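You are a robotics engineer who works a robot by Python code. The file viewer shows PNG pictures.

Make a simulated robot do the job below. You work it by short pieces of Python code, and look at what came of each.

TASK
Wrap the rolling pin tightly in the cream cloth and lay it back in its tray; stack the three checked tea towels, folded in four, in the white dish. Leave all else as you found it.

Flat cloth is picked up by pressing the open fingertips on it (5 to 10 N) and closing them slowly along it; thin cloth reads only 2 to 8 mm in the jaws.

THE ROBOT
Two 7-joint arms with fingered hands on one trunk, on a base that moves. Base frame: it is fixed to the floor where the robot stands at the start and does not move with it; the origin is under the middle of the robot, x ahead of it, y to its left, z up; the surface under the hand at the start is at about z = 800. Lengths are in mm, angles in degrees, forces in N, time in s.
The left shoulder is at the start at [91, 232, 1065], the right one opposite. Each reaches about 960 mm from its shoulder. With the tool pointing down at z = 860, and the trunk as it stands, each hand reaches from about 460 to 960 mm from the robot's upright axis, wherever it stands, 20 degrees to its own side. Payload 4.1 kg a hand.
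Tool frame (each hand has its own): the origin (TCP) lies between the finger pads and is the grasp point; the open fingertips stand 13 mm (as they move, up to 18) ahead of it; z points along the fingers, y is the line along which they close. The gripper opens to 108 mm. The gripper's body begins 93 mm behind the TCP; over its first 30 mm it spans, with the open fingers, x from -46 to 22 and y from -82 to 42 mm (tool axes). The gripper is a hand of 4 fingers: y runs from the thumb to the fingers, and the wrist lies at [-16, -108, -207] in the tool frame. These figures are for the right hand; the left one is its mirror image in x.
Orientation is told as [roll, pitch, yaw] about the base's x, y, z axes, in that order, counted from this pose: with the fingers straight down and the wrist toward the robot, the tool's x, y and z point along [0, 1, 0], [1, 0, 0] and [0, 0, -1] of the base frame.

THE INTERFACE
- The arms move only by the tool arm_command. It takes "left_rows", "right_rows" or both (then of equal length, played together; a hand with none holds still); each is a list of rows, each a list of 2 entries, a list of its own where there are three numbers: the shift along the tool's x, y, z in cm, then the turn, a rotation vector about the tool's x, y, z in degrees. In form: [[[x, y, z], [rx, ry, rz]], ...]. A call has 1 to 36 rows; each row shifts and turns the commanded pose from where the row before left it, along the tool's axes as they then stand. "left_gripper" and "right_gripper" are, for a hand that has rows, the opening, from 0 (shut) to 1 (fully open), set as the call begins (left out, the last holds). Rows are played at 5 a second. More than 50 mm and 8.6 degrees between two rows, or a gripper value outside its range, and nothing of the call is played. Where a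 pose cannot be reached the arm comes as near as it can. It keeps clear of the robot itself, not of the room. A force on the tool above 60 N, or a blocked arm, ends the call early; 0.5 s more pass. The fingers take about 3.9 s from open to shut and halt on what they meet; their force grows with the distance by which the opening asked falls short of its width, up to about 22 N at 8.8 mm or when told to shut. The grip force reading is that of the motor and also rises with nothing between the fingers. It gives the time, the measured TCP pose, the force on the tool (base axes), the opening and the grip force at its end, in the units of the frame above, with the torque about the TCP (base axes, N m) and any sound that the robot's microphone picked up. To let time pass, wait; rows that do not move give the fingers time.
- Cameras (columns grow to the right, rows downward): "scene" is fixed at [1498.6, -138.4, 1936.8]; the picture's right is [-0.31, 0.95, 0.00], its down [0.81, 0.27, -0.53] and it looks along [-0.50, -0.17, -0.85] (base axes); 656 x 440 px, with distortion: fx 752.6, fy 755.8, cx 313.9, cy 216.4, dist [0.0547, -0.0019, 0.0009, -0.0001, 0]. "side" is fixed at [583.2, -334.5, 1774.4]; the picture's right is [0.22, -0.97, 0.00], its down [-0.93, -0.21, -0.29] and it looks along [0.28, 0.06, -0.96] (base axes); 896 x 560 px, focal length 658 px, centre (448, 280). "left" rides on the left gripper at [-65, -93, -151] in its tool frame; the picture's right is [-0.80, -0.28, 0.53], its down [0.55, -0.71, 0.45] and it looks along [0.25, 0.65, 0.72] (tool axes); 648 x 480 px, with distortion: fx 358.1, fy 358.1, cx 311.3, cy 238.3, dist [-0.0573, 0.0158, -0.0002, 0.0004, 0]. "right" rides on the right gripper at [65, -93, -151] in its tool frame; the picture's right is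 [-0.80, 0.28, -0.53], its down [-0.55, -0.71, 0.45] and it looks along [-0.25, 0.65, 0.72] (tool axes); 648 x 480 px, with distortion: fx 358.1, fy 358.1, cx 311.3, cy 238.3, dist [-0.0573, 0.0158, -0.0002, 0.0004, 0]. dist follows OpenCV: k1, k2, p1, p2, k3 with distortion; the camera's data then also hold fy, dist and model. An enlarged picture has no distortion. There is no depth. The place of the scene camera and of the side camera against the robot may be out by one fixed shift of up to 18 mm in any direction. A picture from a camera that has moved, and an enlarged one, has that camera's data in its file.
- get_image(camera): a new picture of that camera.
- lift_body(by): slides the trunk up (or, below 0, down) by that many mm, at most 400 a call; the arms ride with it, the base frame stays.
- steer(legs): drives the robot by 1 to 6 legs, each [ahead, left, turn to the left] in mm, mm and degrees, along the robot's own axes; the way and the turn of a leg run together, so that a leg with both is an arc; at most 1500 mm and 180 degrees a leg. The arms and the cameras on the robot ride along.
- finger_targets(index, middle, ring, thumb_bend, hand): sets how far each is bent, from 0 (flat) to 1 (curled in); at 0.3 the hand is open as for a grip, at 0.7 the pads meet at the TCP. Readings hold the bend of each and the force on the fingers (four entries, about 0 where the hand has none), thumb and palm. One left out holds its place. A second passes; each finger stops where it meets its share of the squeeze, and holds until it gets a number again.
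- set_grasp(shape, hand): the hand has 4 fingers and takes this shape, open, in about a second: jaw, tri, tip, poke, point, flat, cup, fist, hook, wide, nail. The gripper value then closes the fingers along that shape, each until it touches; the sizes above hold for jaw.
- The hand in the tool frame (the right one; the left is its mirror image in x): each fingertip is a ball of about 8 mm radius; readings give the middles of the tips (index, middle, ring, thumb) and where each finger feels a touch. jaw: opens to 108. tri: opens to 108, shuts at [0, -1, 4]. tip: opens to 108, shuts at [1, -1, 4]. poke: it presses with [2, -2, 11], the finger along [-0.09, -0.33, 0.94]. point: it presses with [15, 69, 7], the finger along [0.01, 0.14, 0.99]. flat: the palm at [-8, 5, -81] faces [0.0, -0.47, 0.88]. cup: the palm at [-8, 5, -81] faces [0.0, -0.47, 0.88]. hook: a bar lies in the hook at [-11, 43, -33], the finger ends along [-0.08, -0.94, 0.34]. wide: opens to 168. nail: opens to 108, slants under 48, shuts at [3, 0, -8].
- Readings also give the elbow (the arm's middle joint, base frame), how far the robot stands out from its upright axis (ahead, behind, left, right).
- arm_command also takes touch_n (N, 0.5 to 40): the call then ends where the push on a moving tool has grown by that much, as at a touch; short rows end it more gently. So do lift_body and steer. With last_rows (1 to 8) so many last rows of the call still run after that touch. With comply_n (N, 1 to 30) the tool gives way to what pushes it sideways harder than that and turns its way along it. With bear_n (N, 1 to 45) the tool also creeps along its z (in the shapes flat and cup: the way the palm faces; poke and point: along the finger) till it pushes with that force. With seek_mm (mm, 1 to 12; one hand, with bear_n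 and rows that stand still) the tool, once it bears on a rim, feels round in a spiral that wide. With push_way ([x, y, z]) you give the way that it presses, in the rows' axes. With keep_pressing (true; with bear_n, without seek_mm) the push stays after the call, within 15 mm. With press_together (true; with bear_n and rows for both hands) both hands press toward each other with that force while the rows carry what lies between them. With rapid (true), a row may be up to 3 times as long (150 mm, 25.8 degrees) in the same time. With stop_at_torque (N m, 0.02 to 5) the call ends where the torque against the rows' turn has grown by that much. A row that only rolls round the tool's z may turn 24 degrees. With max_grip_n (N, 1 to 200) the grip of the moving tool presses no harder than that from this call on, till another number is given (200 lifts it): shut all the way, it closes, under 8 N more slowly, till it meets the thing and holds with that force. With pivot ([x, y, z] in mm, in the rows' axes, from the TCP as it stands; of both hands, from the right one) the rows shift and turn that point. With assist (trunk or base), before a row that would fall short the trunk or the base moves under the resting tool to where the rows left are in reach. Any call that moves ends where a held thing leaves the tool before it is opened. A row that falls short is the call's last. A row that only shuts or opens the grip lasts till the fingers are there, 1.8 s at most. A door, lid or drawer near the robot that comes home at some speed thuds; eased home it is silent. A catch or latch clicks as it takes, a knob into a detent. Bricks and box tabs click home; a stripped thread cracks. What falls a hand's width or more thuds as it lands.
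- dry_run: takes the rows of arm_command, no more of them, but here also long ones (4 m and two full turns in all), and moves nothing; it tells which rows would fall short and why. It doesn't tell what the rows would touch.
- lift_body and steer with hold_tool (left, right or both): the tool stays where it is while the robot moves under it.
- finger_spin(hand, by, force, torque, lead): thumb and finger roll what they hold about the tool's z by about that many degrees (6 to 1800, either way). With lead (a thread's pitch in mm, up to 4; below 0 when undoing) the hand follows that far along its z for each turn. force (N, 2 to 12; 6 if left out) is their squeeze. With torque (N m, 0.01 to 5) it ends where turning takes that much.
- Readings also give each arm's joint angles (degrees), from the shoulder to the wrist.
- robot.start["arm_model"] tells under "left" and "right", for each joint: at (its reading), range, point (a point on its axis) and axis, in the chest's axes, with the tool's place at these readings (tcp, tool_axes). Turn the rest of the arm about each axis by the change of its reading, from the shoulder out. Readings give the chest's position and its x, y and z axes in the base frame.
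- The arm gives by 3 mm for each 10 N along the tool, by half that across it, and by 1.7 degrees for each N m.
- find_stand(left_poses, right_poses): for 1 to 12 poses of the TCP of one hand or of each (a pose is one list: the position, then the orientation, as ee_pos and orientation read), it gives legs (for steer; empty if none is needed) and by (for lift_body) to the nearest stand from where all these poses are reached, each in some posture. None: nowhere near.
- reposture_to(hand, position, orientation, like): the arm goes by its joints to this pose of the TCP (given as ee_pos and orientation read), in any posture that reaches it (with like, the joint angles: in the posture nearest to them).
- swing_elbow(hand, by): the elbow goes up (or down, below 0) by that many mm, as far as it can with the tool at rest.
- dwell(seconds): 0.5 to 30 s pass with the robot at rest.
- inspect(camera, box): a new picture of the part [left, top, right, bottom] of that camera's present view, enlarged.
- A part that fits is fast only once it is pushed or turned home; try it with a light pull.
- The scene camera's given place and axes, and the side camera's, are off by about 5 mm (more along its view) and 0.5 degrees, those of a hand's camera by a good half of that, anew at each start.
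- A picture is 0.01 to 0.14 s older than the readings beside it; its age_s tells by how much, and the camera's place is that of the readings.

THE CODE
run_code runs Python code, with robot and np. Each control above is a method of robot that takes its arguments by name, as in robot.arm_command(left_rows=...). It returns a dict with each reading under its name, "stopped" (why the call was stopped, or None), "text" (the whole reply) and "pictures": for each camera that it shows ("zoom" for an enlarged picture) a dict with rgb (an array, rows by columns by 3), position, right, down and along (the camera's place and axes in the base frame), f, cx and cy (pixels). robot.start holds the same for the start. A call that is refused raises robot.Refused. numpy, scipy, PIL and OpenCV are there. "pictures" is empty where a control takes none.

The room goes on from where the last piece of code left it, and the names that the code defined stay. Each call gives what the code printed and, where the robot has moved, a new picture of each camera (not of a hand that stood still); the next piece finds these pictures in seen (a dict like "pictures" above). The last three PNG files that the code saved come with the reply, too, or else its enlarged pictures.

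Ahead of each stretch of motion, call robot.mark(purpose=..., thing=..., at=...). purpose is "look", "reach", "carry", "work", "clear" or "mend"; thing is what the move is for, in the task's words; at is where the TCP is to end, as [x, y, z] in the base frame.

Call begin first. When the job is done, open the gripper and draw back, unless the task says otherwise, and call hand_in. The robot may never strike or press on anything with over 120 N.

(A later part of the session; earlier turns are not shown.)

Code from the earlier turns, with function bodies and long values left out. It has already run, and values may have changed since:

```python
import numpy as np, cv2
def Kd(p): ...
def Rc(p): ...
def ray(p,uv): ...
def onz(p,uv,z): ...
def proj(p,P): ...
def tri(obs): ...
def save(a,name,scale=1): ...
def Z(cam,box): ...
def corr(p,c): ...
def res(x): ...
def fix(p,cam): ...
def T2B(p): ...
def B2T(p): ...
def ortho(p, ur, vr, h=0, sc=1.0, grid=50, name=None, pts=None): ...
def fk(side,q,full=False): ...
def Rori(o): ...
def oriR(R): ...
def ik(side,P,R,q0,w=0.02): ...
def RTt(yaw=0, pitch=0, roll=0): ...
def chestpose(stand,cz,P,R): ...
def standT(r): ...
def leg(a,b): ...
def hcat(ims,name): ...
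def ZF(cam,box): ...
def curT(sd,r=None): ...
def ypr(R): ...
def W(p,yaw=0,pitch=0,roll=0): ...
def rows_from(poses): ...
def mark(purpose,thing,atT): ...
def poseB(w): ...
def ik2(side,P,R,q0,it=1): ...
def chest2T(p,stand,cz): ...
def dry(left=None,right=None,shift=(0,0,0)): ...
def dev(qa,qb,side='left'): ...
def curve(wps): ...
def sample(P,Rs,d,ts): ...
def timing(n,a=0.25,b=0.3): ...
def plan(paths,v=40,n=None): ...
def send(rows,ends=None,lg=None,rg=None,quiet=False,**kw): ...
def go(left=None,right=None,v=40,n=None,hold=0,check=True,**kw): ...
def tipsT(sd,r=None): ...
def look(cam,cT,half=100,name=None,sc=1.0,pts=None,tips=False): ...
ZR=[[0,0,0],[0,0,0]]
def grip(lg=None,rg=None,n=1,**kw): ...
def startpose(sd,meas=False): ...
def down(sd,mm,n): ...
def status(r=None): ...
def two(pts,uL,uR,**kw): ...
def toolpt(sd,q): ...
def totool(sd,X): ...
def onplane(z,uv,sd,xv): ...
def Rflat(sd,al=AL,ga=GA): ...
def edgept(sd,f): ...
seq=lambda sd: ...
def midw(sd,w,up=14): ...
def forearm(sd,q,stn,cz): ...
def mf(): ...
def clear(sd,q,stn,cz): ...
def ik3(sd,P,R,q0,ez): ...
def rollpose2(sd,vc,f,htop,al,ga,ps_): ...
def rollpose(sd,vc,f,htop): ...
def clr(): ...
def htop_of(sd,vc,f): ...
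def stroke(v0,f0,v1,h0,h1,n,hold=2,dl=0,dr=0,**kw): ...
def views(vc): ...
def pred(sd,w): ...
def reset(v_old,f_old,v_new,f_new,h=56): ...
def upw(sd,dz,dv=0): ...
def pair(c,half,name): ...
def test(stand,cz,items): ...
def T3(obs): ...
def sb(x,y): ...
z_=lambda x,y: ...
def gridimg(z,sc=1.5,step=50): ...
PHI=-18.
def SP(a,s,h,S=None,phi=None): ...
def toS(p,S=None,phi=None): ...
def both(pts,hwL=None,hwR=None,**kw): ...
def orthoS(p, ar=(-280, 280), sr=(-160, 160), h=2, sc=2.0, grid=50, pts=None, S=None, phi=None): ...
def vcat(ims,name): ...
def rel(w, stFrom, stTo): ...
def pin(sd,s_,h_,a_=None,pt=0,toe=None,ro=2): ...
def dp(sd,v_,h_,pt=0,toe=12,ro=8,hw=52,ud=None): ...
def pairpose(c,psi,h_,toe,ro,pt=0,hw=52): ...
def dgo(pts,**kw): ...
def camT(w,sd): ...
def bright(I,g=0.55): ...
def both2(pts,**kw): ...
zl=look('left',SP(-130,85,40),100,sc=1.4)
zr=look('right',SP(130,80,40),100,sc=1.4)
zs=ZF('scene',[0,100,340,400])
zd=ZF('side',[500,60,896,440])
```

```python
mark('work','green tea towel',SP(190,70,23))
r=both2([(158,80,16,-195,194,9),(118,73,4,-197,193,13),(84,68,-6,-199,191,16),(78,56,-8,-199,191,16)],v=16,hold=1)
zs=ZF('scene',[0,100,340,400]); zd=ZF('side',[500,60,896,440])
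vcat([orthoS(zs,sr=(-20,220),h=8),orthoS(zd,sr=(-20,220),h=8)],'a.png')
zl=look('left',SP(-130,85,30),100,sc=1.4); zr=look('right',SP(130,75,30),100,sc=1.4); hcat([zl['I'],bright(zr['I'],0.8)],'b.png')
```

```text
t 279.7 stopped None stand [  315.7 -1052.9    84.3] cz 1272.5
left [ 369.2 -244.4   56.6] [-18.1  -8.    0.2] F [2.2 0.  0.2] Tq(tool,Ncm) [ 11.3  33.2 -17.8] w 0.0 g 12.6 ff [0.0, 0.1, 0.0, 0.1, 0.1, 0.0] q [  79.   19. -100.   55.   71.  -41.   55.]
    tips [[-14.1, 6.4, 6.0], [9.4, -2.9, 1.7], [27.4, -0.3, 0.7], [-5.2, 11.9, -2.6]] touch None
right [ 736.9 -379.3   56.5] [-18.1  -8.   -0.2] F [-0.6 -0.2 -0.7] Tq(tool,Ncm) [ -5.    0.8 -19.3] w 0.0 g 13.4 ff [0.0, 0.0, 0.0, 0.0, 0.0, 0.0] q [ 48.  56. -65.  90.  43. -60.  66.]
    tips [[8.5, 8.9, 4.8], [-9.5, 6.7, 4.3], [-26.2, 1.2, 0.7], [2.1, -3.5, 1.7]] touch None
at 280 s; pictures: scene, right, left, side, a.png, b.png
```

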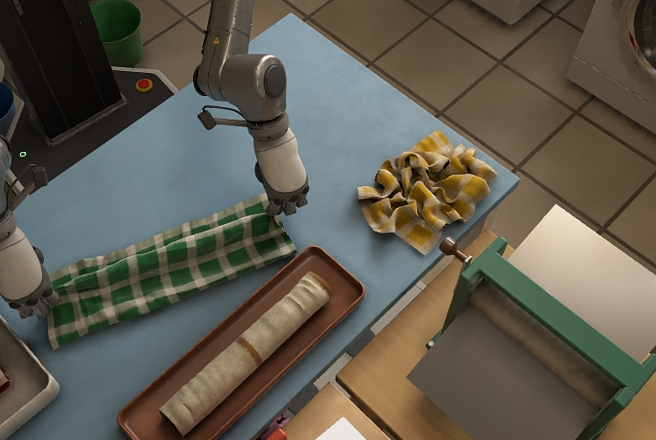

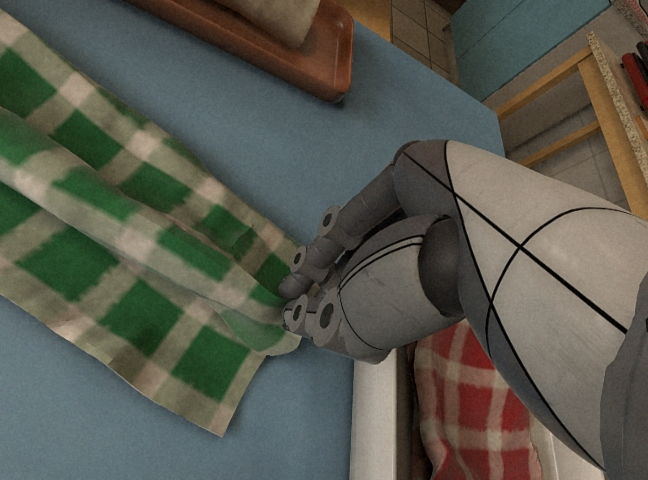

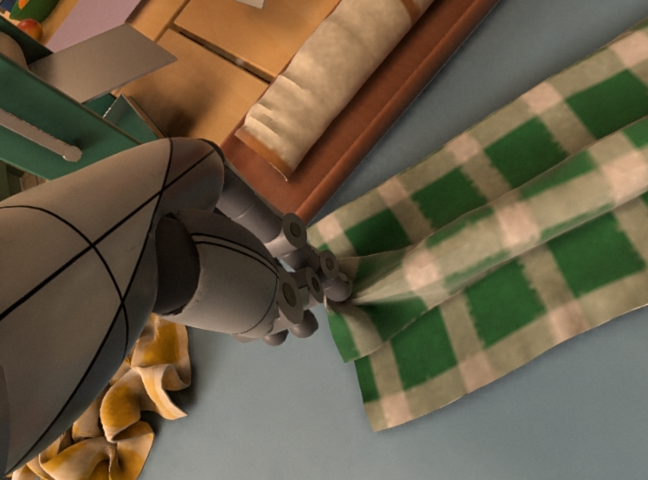

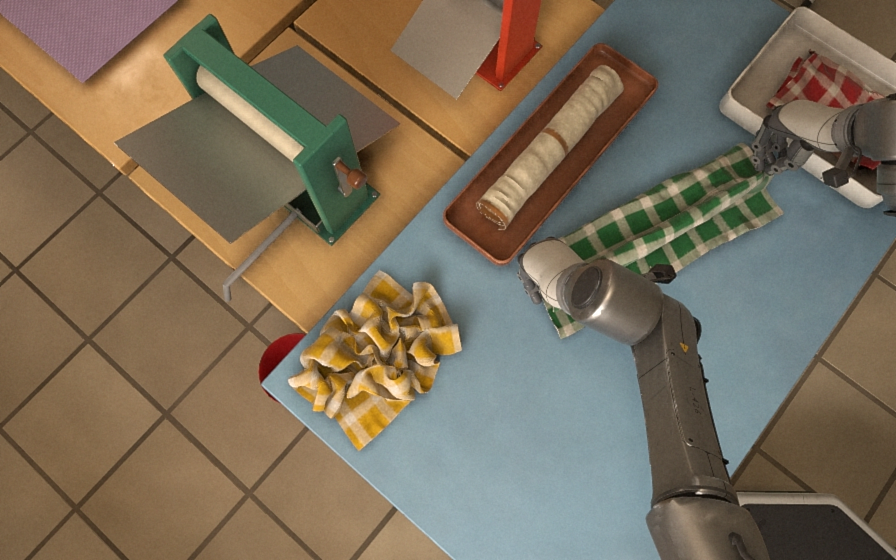

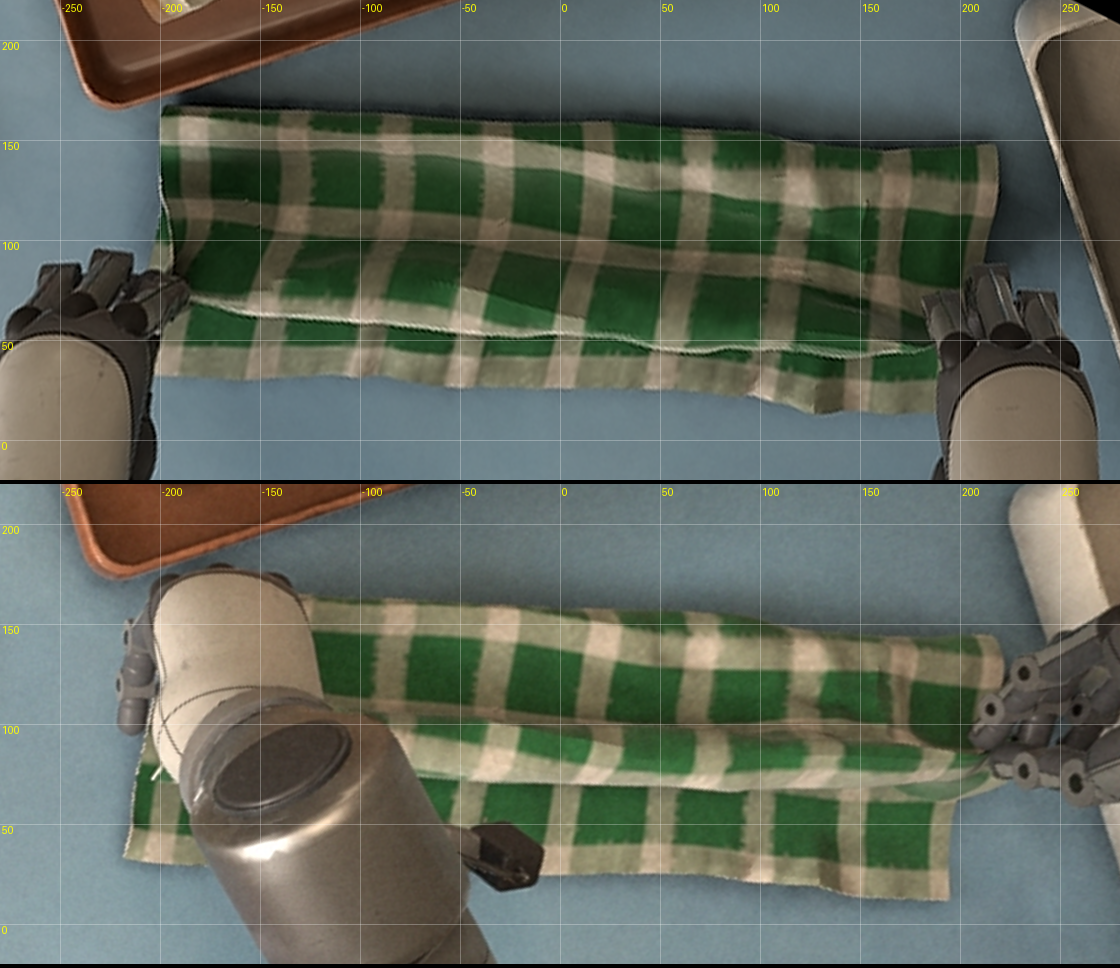

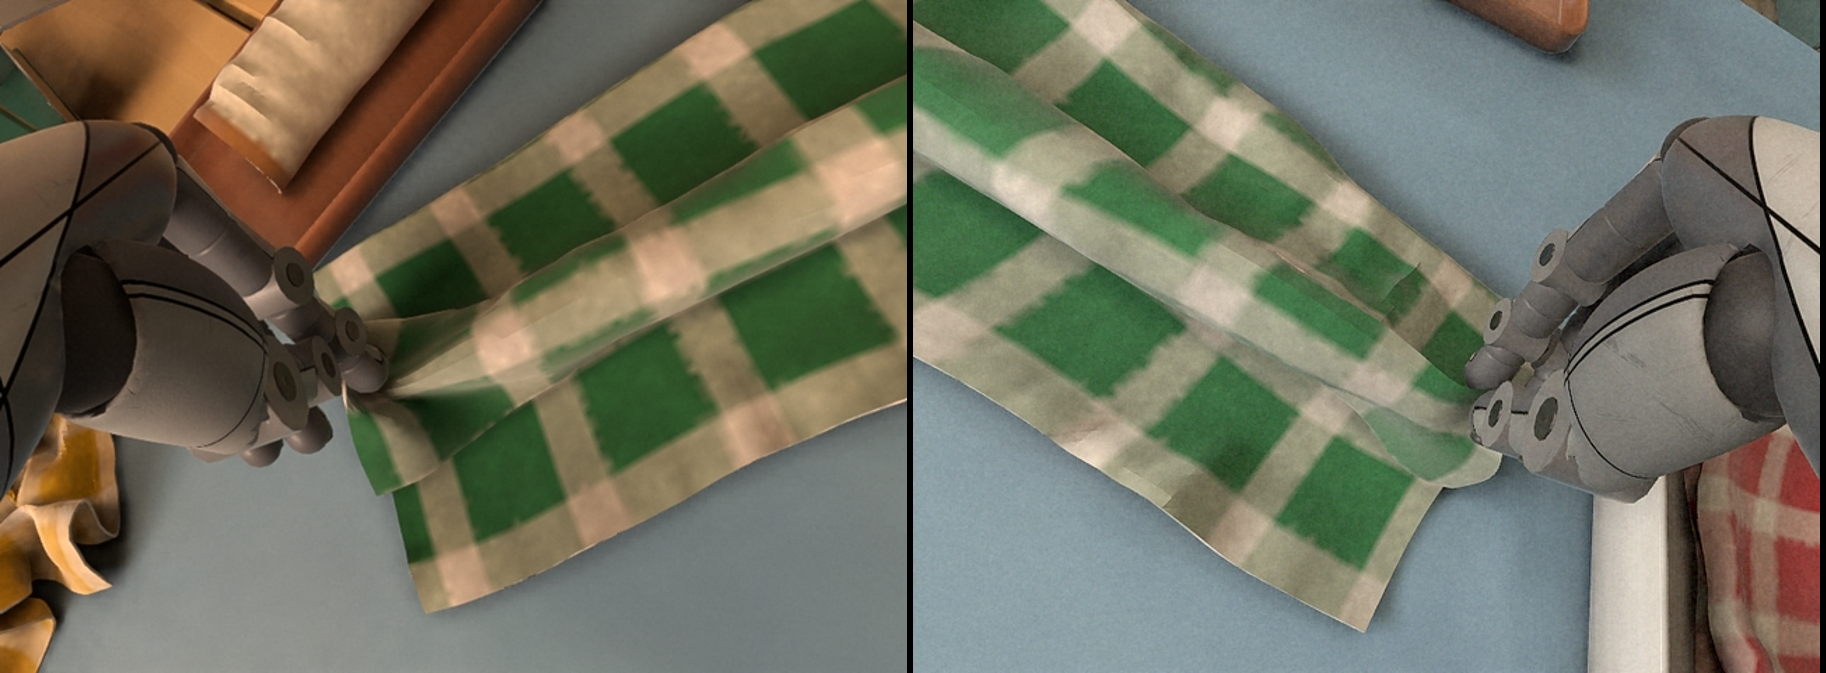

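```python
r=both2([(92,50,-8,-199,192,16),(113,42,-8,-199,193,16),(112,32,-8,-199,193,16),(92,26,-8,-200,192,16),(68,25,-8,-200,190,16)],v=11,hold=1)
zs=ZF('scene',[0,100,340,400]); zd=ZF('side',[500,60,896,440])
vcat([orthoS(zs,sr=(-20,220),h=8),orthoS(zd,sr=(-20,220),h=8)],'a.png')
zl=look('left',SP(-130,85,20),100,sc=1.4); zr=look('right',SP(130,75,20),100,sc=1.4); hcat([zl['I'],bright(zr['I'],0.8)],'b.png')
```

```text
NOT RUN: left hand would fall short: row 5, 6 (row 5: the arm is stretched; short by 5.0 mm and 0.0 degrees; another posture of the arm reaches the last pose; with assist the robot looks for a place from which the rows are in reach)
left fingertips at the last pose, as now bent (base frame): [[882.0, -433.0, 819.0], [859.0, -422.0, 824.0], [849.0, -408.0, 825.0], [881.0, -421.0, 827.0]]
right fingertips at the last pose, as now bent (base frame): [[1133.0, -700.0, 820.0], [1144.0, -715.0, 822.0], [1153.0, -731.0, 826.0], [1129.0, -714.0, 825.0]]
Traceback (most recent call last):
  File "code139", line 1, in <module>
    r=both2([(92,50,-8,-199,192,16),(113,42,-8,-199,193,16),(112,32,-8,-199,193,16),(92,26,-8,-200,192,16),(68,25,-8,-200,190,16)],v=11,hold=1)
  File "code134", line 2, in both2
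    return go(left=[W(SP(aL,s_+dL,h_),PHI,pt) for s_,h_,pt,aL,aR,dL in pts],right=[W(SP(aR,s_,h_),PHI,pt) for s_,h_,pt,aL,aR,dL in pts],**kw)
  File "code27", line 49, in go
    if 'fall short' in d['text']: print('NOT RUN:',d['text']); raise RuntimeError('short')
                                                               ^^^^^^^^^^^^^^^^^^^^^^^^^^^
RuntimeError: short
at 280 s; pictures: scene, side
```

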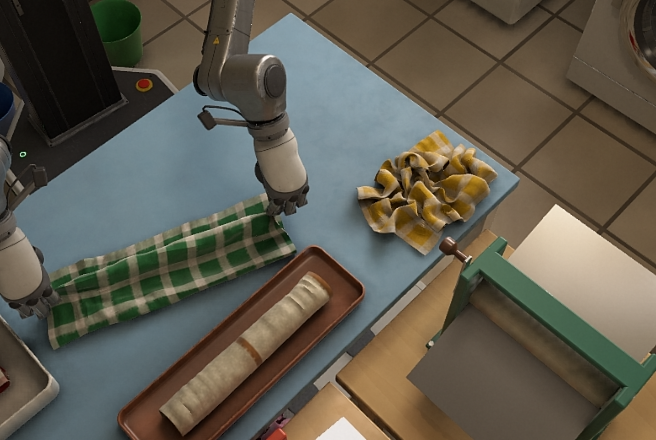

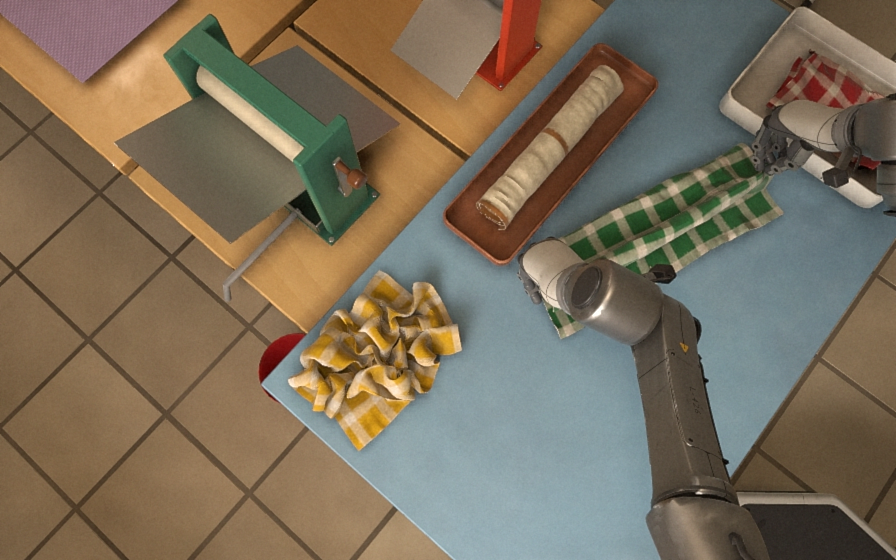

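```python
r=both2([(92,50,-3,-199,192,16),(113,42,2,-199,193,16),(112,32,2,-199,193,16),(92,26,-1,-200,192,16),(68,25,-5,-200,190,16)],v=11,hold=1)
zs=ZF('scene',[0,100,340,400]); zd=ZF('side',[500,60,896,440])
vcat([orthoS(zs,sr=(-20,220),h=8),orthoS(zd,sr=(-20,220),h=8)],'a.png')
zl=look('left',SP(-130,85,20),100,sc=1.4); zr=look('right',SP(130,75,20),100,sc=1.4); hcat([zl['I'],bright(zr['I'],0.8)],'b.png')
```

```text
t 283.2 stopped None stand [  315.7 -1052.9    84.3] cz 1273.1
left [ 366.3 -253.3   24.9] [-18.   -5.1   0. ] F [1.5 1.7 0.4] Tq(tool,Ncm) [ 41.5  35.9 -21.3] w 0.0 g 12.7 ff [0.0, 0.0, 0.0, 0.0, 0.0, 0.0] q [  76.   20. -103.   57.   61.  -37.   64.]
    tips [[-14.1, 6.4, 6.0], [9.4, -2.9, 1.7], [27.4, -0.3, 0.7], [-5.2, 11.9, -2.6]] touch None
right [ 730.8 -389.4   25.3] [-17.6  -5.2   0.1] F [0.3 0.7 0.3] Tq(tool,Ncm) [16.  21.7 -6. ] w 0.0 g 13.3 ff [0.0, 0.1, 0.0, 0.1, 0.0, 0.0] q [ 45.  55. -66.  90.  36. -56.  71.]
    tips [[8.5, 8.9, 4.8], [-9.5, 6.7, 4.3], [-26.2, 1.2, 0.7], [2.1, -3.5, 1.7]] touch None
at 283 s; pictures: scene, right, left, side, a.png, b.png
```

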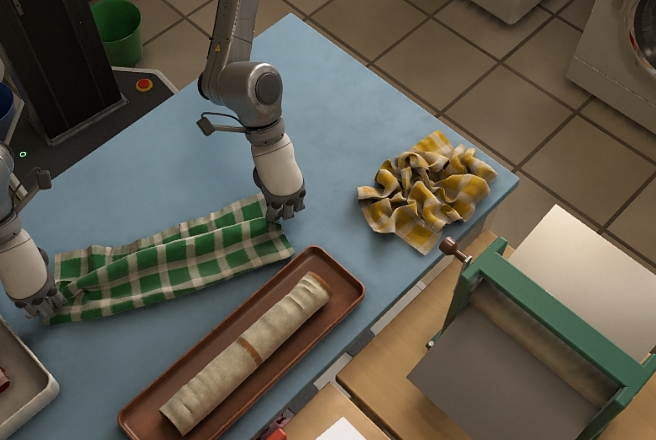

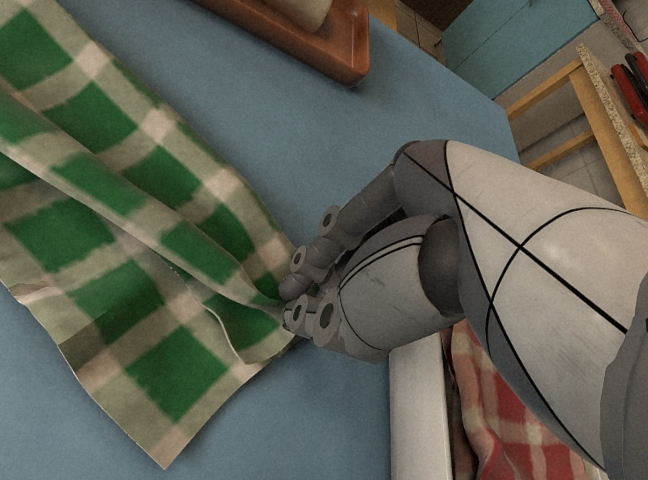

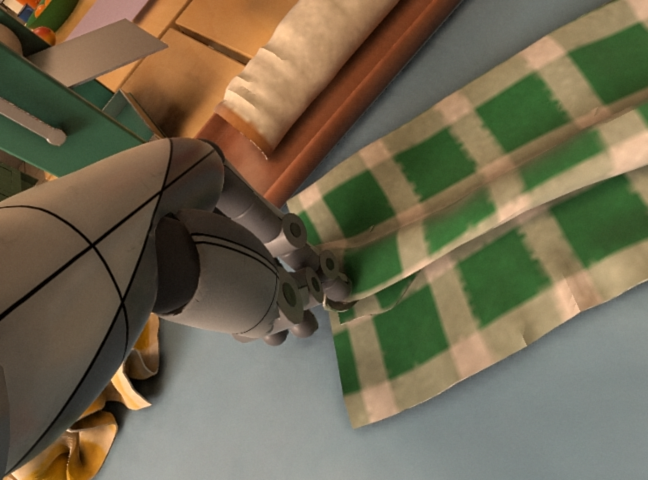

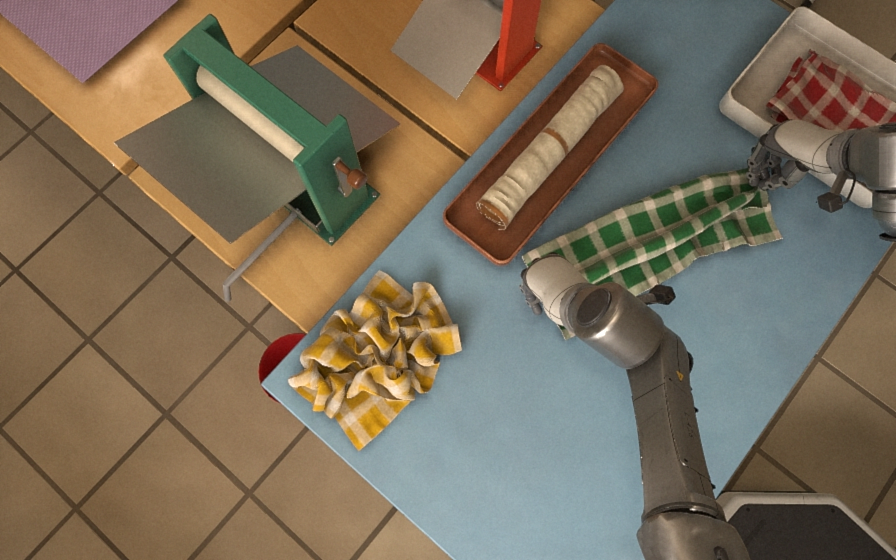

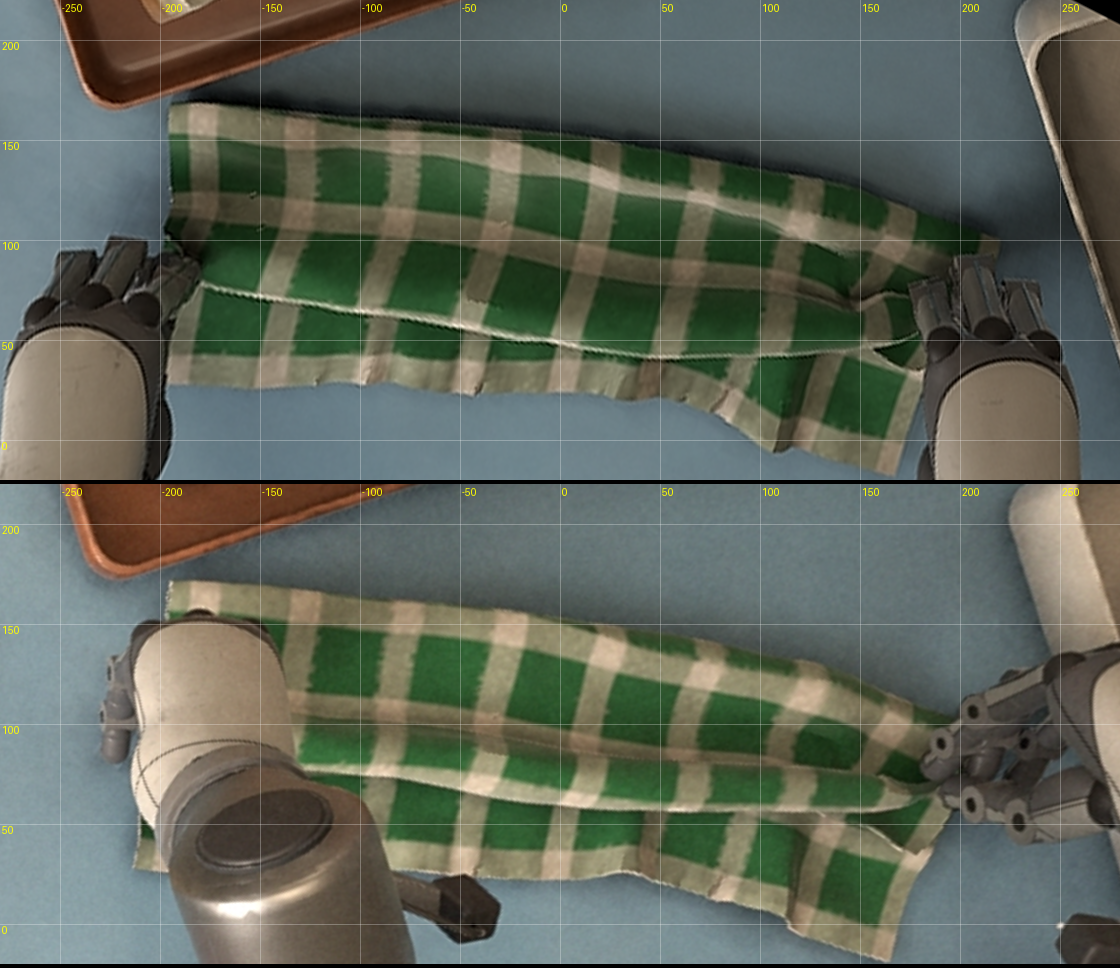

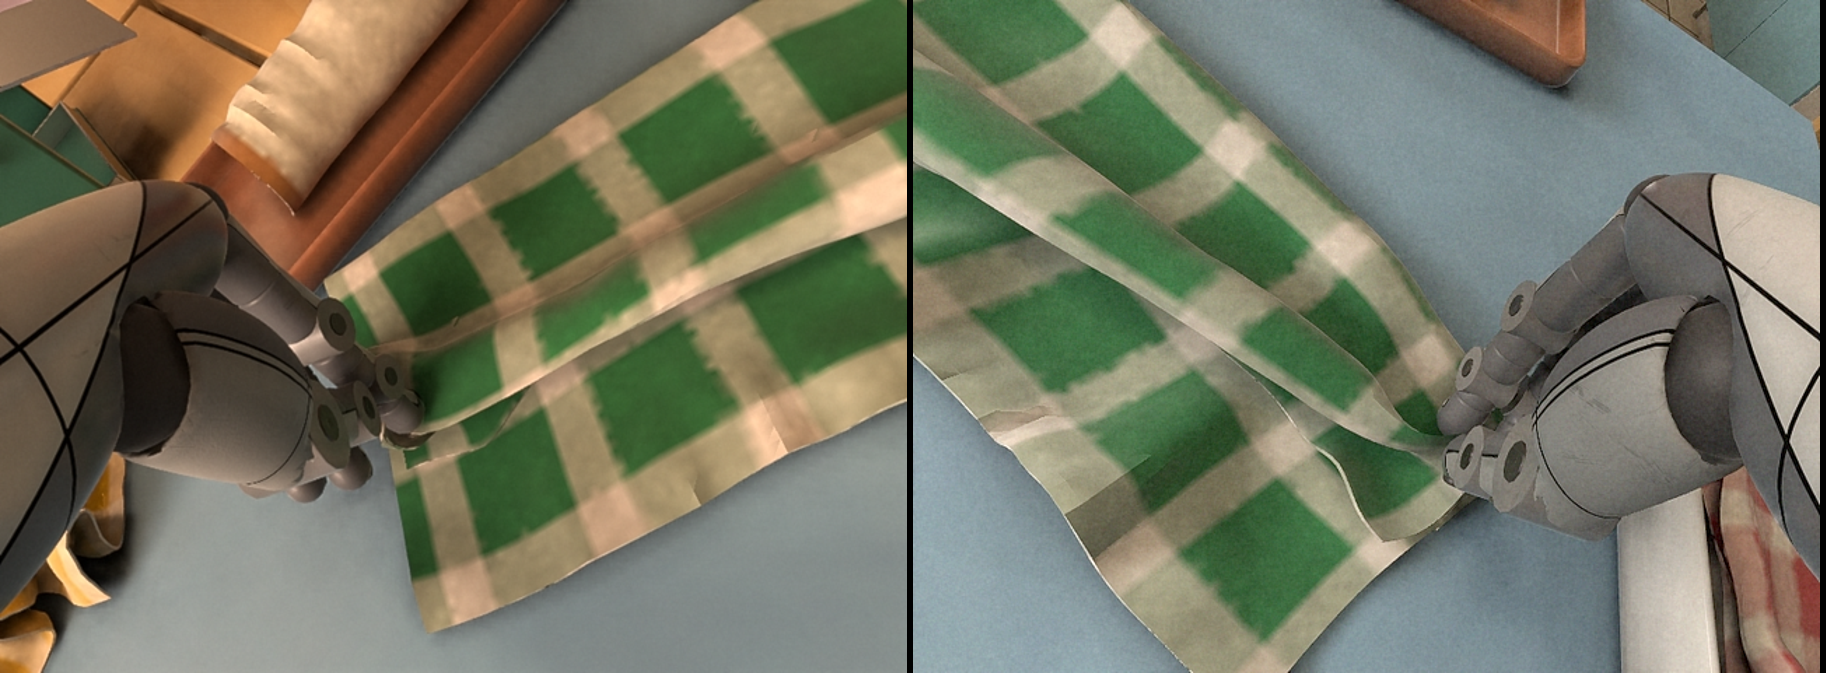

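```python
mark('mend','green tea towel',SP(190,-110,22))
r=both2([(72,80,2,-198,191,12),(95,190,12,-194,191,6),(130,292,18,-191,191,0)],v=30,hold=1,quiet=True)
zs=ZF('scene',[0,100,340,400]); gridimg(zs,1.3).save('b.png')
r=both2([(122,248,18,-191,191,0),(20,160,14,-191,191,0),(-80,80,8,-192,192,0),(-100,57,2,-192,192,0),(-86,50,2,-192,192,0),(-66,41,2,-192,192,0)],v=18,hold=1)
print(clr())
zs=ZF('scene',[0,40,340,340]); zd=ZF('side',[500,120,896,500])
vcat([orthoS(zs,sr=(-180,150),h=4),orthoS(zd,sr=(-180,150),h=4)],'a.png')
```

```text
t 294.6 stopped None stand [  315.7 -1052.9    84.3] cz 1272.1
left [ 327.  -397.1   40.8] [-18.2   1.9   0.1] F [ 1.  -0.8  0.4] Tq(tool,Ncm) [  2.1  22.8 -26.3] w 0.0 g 13.3 ff [0.1, 0.1, 0.0, 0.0, 0.0, 0.0] q [  68.   40. -101.  101.   22.  -54.   97.]
    tips [[-14.1, 6.4, 6.0], [9.4, -2.9, 1.7], [27.4, -0.3, 0.7], [-4.9, 11.4, -3.5]] touch None
right [ 691.  -517.2   41.2] [-18.2   1.9   0.1] F [0.4 0.6 1. ] Tq(tool,Ncm) [ 33.3  -8.6 -15.2] w 0.0 g 12.6 ff [0.1, 0.0, 0.1, 0.0, 0.0, 0.1] q [ 30.  64. -65. 118.  13. -67.  89.]
    tips [[9.4, 8.0, 4.9], [-9.5, 6.7, 4.3], [-26.2, 1.2, 0.7], [2.2, -5.6, 1.6]] touch None
{'left': 158, 'right': 158}
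at 295 s; pictures: scene, right, left, side, b.png, a.png
```

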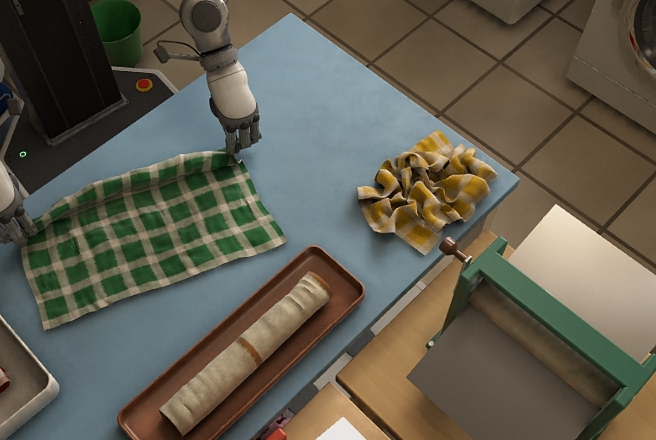

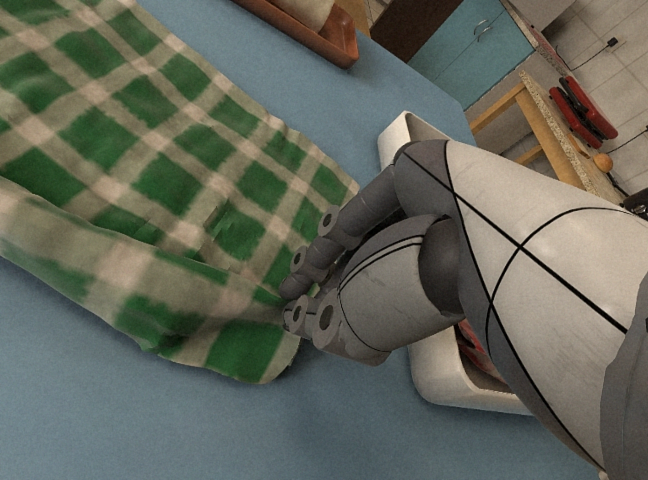

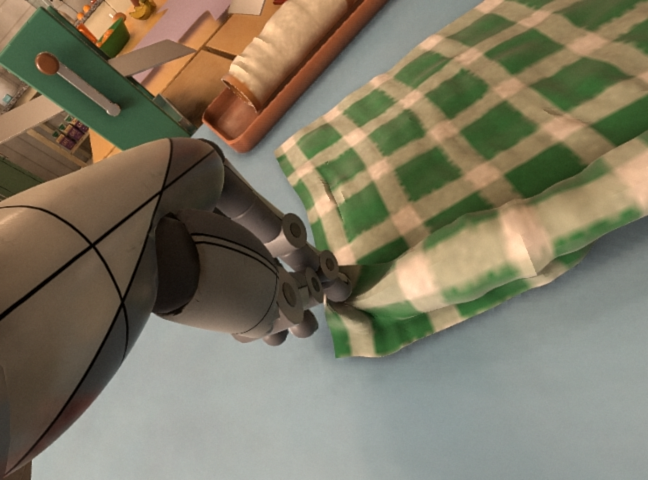

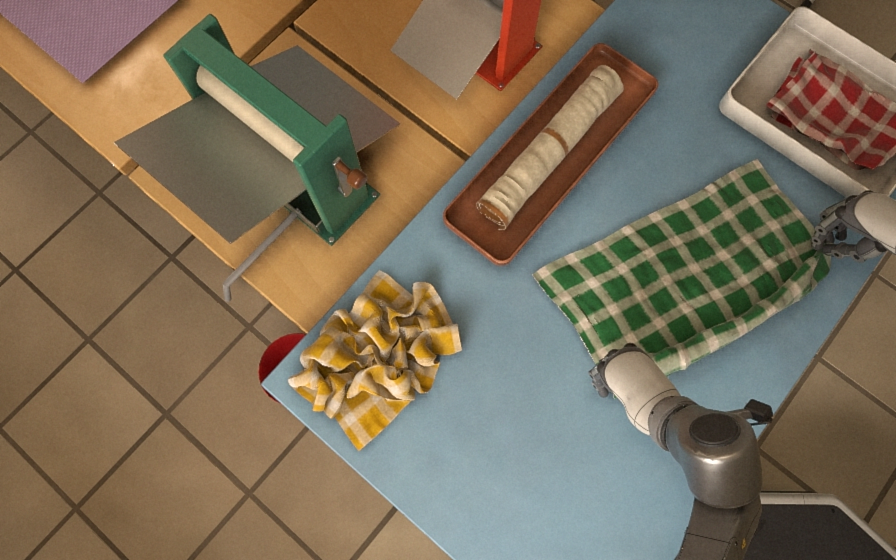

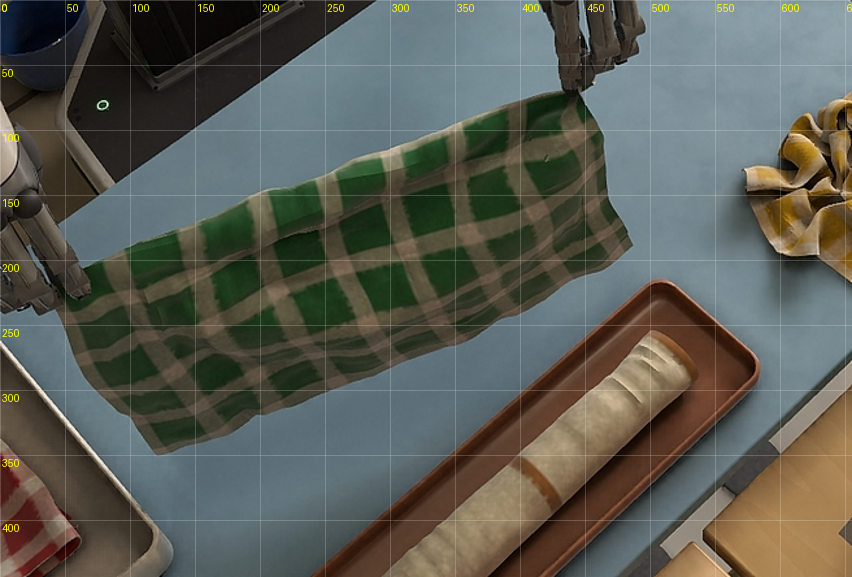

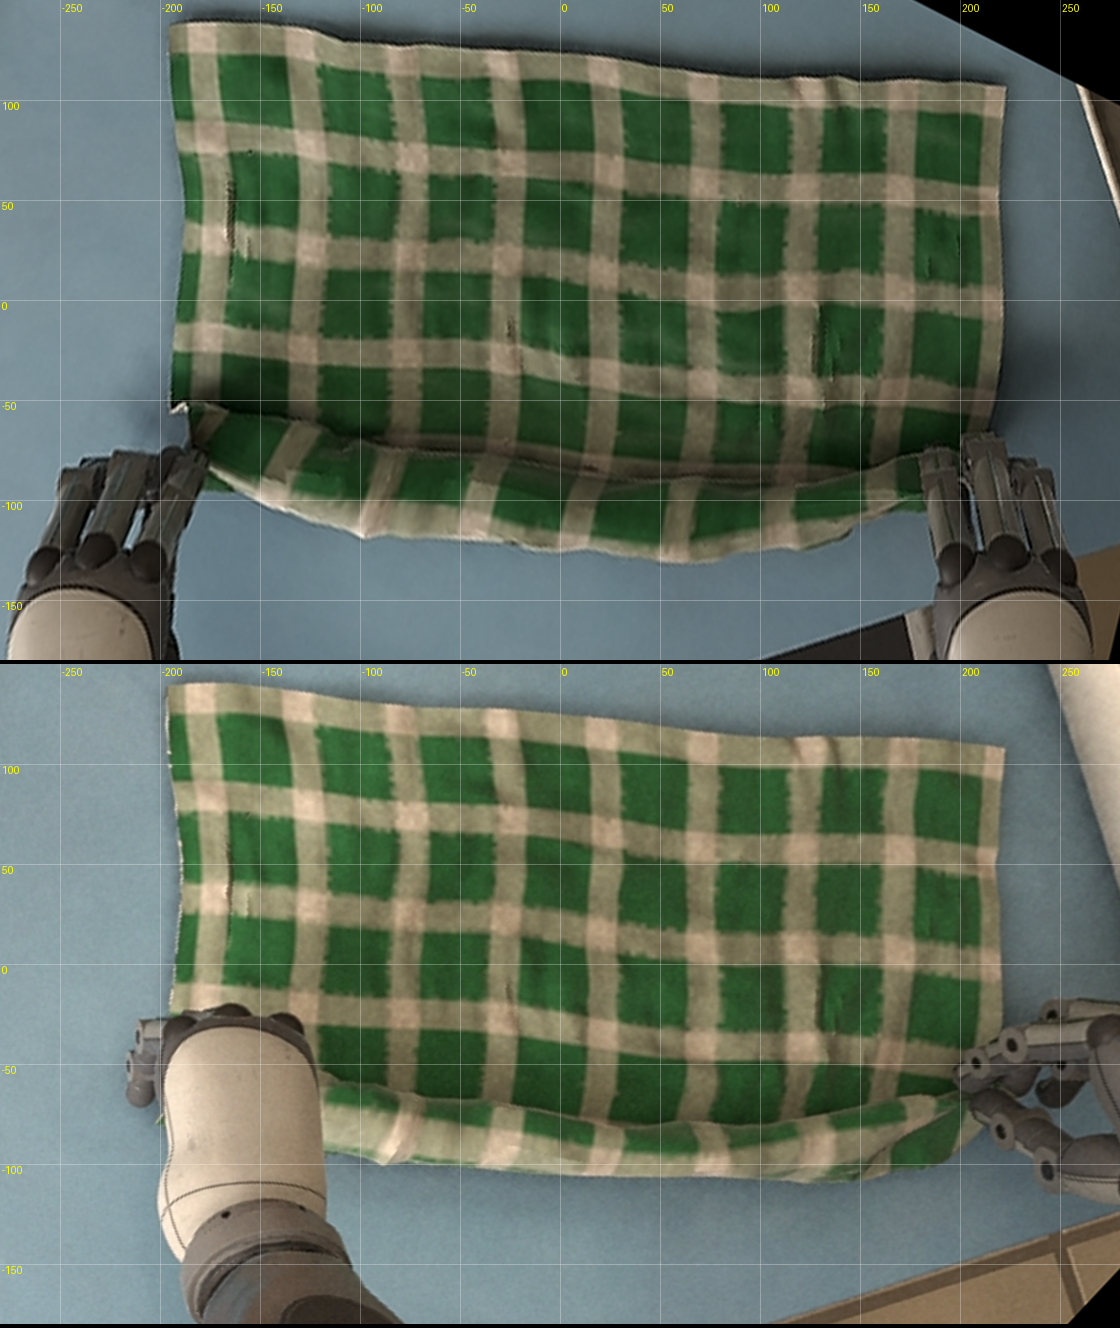

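```python
r=go(left=[W(SP(-190,-68,30),PHI,2),W(SP(-190,-84,24),PHI,3),W(SP(-190,-100,21),PHI,4)],right=[W(SP(192,-74,30),PHI,2),W(SP(192,-100,24),PHI,3),W(SP(190,-128,21),PHI,4)],v=14,quiet=True)
mark('clear','green tea towel',SP(190,-135,45))
r=go(left=[W(SP(-190,-104,23),PHI,4),W(SP(-190,-110,30),PHI,3),W(SP(-190,-110,46),PHI,2)],right=[W(SP(190,-134,23),PHI,4),W(SP(190,-140,30),PHI,3),W(SP(190,-140,46),PHI,2)],n=8,lg=0.5,rg=0.5,max_grip_n=200)
zs=ZF('scene',[0,40,340,340]); zd=ZF('side',[500,120,896,500])
vcat([orthoS(zs,sr=(-200,150),h=4),orthoS(zd,sr=(-200,150),h=4)],'a.png')
```

```text
t 298.5 stopped None stand [  315.7 -1052.9    84.3] cz 1273.1
left [ 315.1 -440.7   45.9] [-18.1   1.9   0. ] F [ 1.1  0.4 -1.5] Tq(tool,Ncm) [ 6.3 16.4 -4.5] w 56.2 g 0.0 ff [0.0, 0.0, 0.0, 0.1, 0.0, 0.1] q [  66.   42. -101.  109.   18.  -60.  100.]
    tips [[-8.0, 35.4, 3.9], [10.4, 34.8, 3.9], [27.7, 35.0, -0.7], [2.7, -35.8, 3.0]] touch None
right [ 667.6 -586.9   45.9] [-17.8   2.3   0.2] F [-1.1  0.7 -0.2] Tq(tool,Ncm) [  9.3 -24.3  26.1] w 52.5 g 0.1 ff [0.0, 0.0, 0.0, 0.0, 0.0, 0.0] q [ 23.  66. -66. 129.   4. -72.  94.]
    tips [[8.2, 34.5, 5.2], [-9.6, 35.2, 4.5], [-27.5, 35.9, 1.8], [-2.2, -35.0, 3.0]] touch None
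at 298 s; pictures: scene, right, left, side, a.png
```

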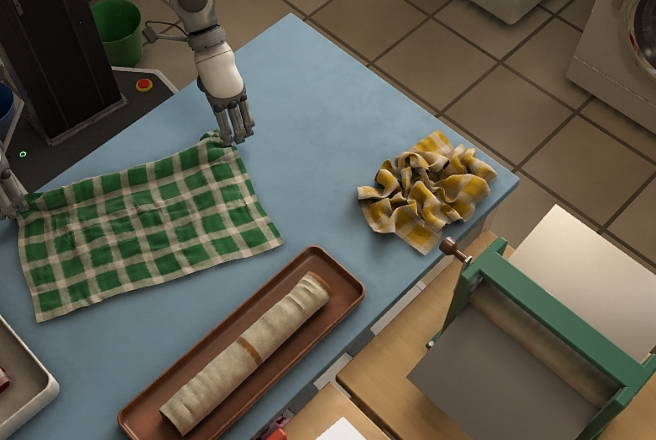

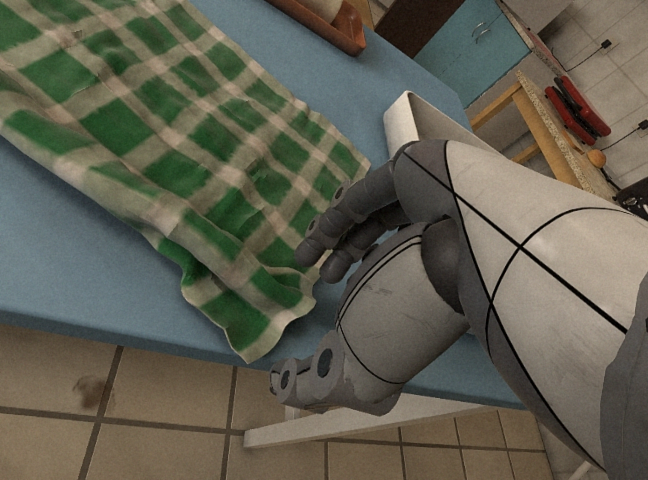

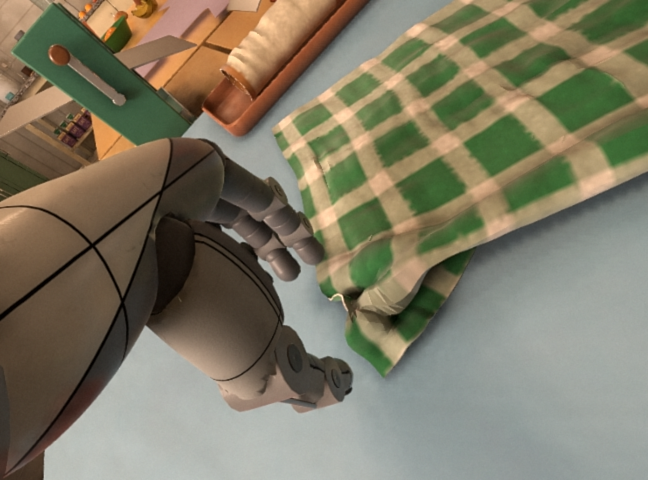

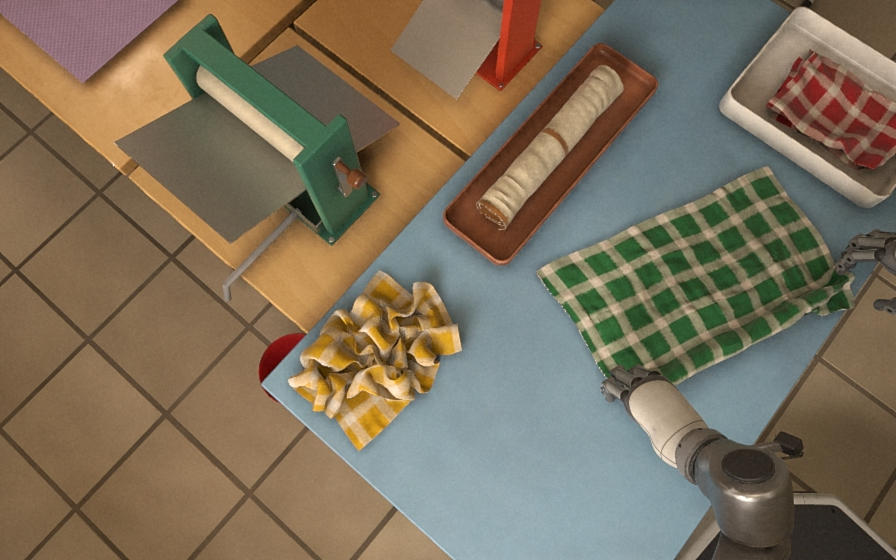

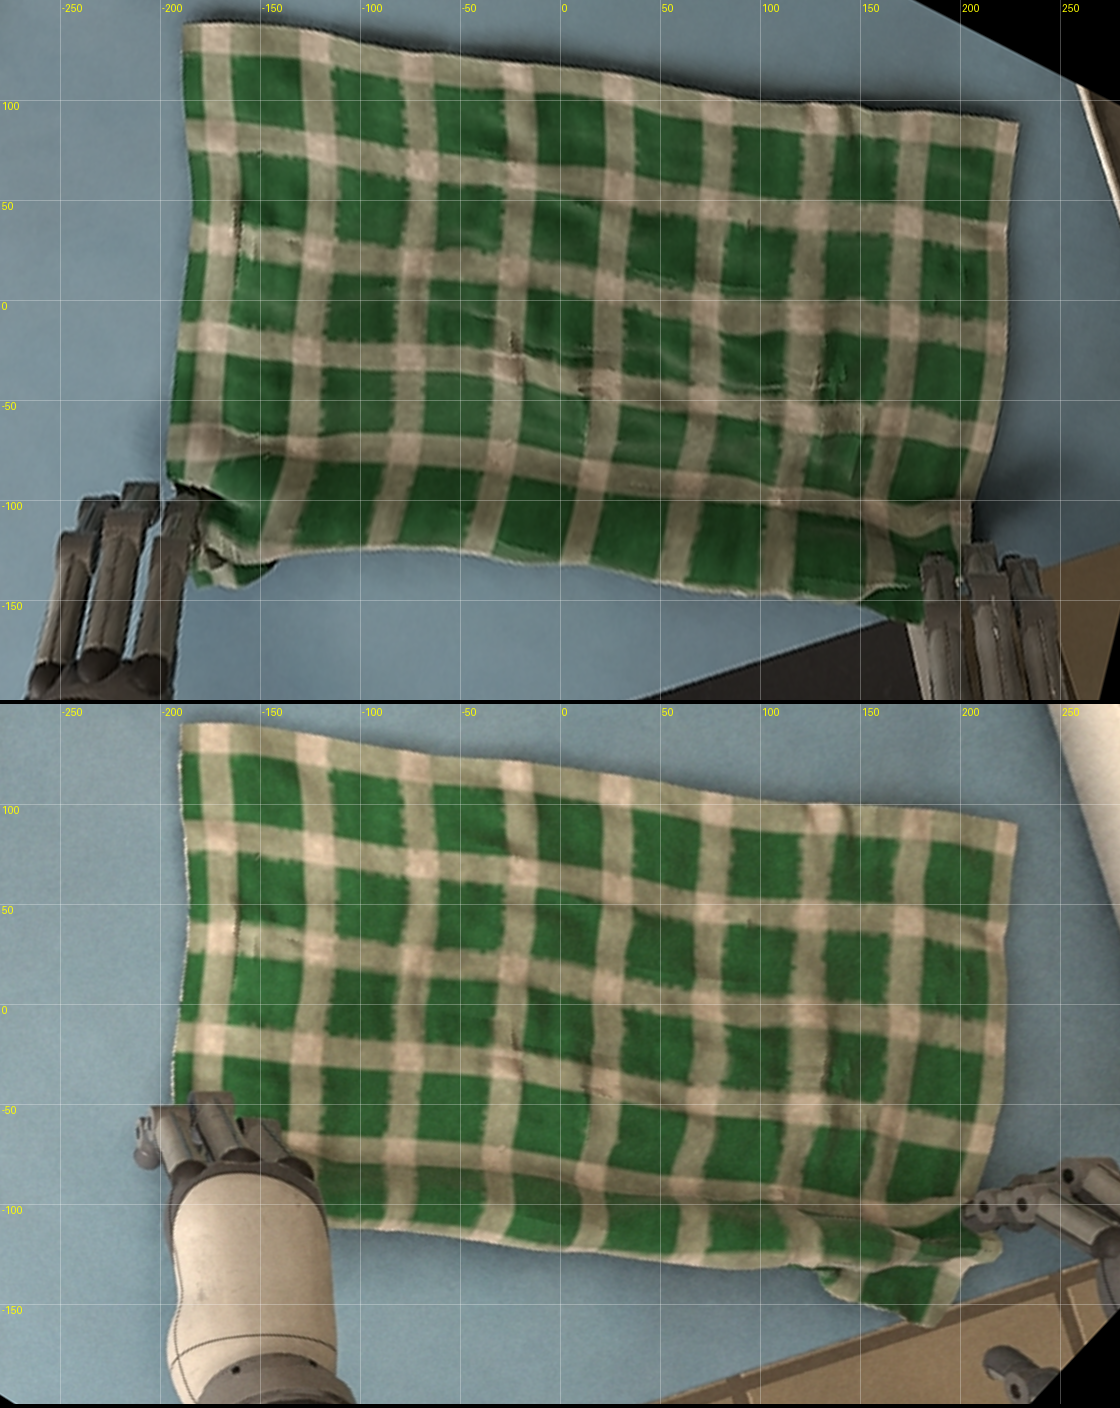

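```python
PL=SP(-173,-8,0); PR=SP(200,-50,0)
S0=(PL+PR)[:2]/2; PHI=float(np.degrees(np.arctan2(*(PR-PL)[1::-1]))); HW=np.linalg.norm(PR-PL)/2; print(S0,PHI,HW)
mark('reach','green tea towel',SP(HW,0,13))
r=go(left=[W(SP(-HW-4,-45,52),PHI+3,1.5),W(SP(-HW,-3,38),PHI,0.7),W(SP(-HW,0,16),PHI,0.7)],right=[W(SP(HW,-40,52),PHI+3,1.5),W(SP(HW,-3,38),PHI,0.7),W(SP(HW,0,16),PHI,0.7)],v=20,lg=54/108,rg=54/108)
r=send({'left':[ZR]*4,'right':[ZR]*4},bear_n=9)
zl=look('left',SP(-HW+10,0,5),65,sc=1.4,tips=True); zr=look('right',SP(HW-10,0,5),65,sc=1.4,tips=True); hcat([zl['I'],bright(zr['I'],0.8)],'a.png')
```

```text
[ 533.9 -426.8] -24.42447497360282 187.67858162294388
t 300.7 stopped None stand [  315.7 -1052.9    84.3] cz 1272.8
left [ 363.4 -348.8   16.4] [-24.6   0.8   0.2] F [ 0.6 -0.5  0.9] Tq(tool,Ncm) [  8.8  15.  -22.8] w 56.2 g 0.1 ff [0.0, 0.1, 0.0, 0.0, 0.0, 0.1] q [  70.   32. -102.   85.   28.  -42.   87.]
    tips [[-8.0, 35.4, 3.9], [10.4, 34.8, 3.9], [27.7, 35.0, -0.7], [2.7, -35.8, 3.0]] touch None
right [ 705.1 -504.7   15. ] [-24.3   0.5   0. ] F [0.1 1.6 0.6] Tq(tool,Ncm) [ 38.5  -6.  -24.1] w 52.5 g 0.1 ff [0.0, 0.1, 0.1, 0.0, 0.1, 0.0] q [ 30.  60. -64. 112.  14. -68.  92.]
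    tips [[8.2, 34.5, 5.2], [-9.6, 35.2, 4.5], [-27.5, 35.9, 1.8], [-2.2, -35.0, 3.0]] touch None
t 302.0 stopped None stand [  315.7 -1052.9    84.3] cz 1273.0
left [ 363.2 -349.6   12.5] [-24.6   0.6   0.2] F [ 0.  -1.   8.2] Tq(tool,Ncm) [ 36.9  18.2 -19.7] w 48.5 g 1.6 ff [0.0, 0.1, 0.0, 0.0, 0.0, 0.1] q [  70.   31. -102.   84.   29.  -42.   87.]
    tips [[-8.9, 30.3, 3.8], [10.2, 31.9, 4.2], [28.0, 27.6, -0.4], [3.1, -32.1, 3.3]] touch None
right [ 704.5 -504.1   12.4] [-24.3   0.4  -0.1] F [ 1.5 -0.5 11.2] Tq(tool,Ncm) [ 53.4  -5.5 -22.1] w 53.5 g 0.1 ff [0.0, 0.1, 0.0, 0.1, 0.0, 0.0] q [ 30.  60. -64. 111.  14. -68.  91.]
    tips [[8.2, 34.5, 5.2], [-10.4, 34.0, 3.6], [-27.5, 35.9, 1.8], [-2.2, -35.0, 3.0]] touch None
at 302 s; pictures: scene, right, left, side, a.png
```

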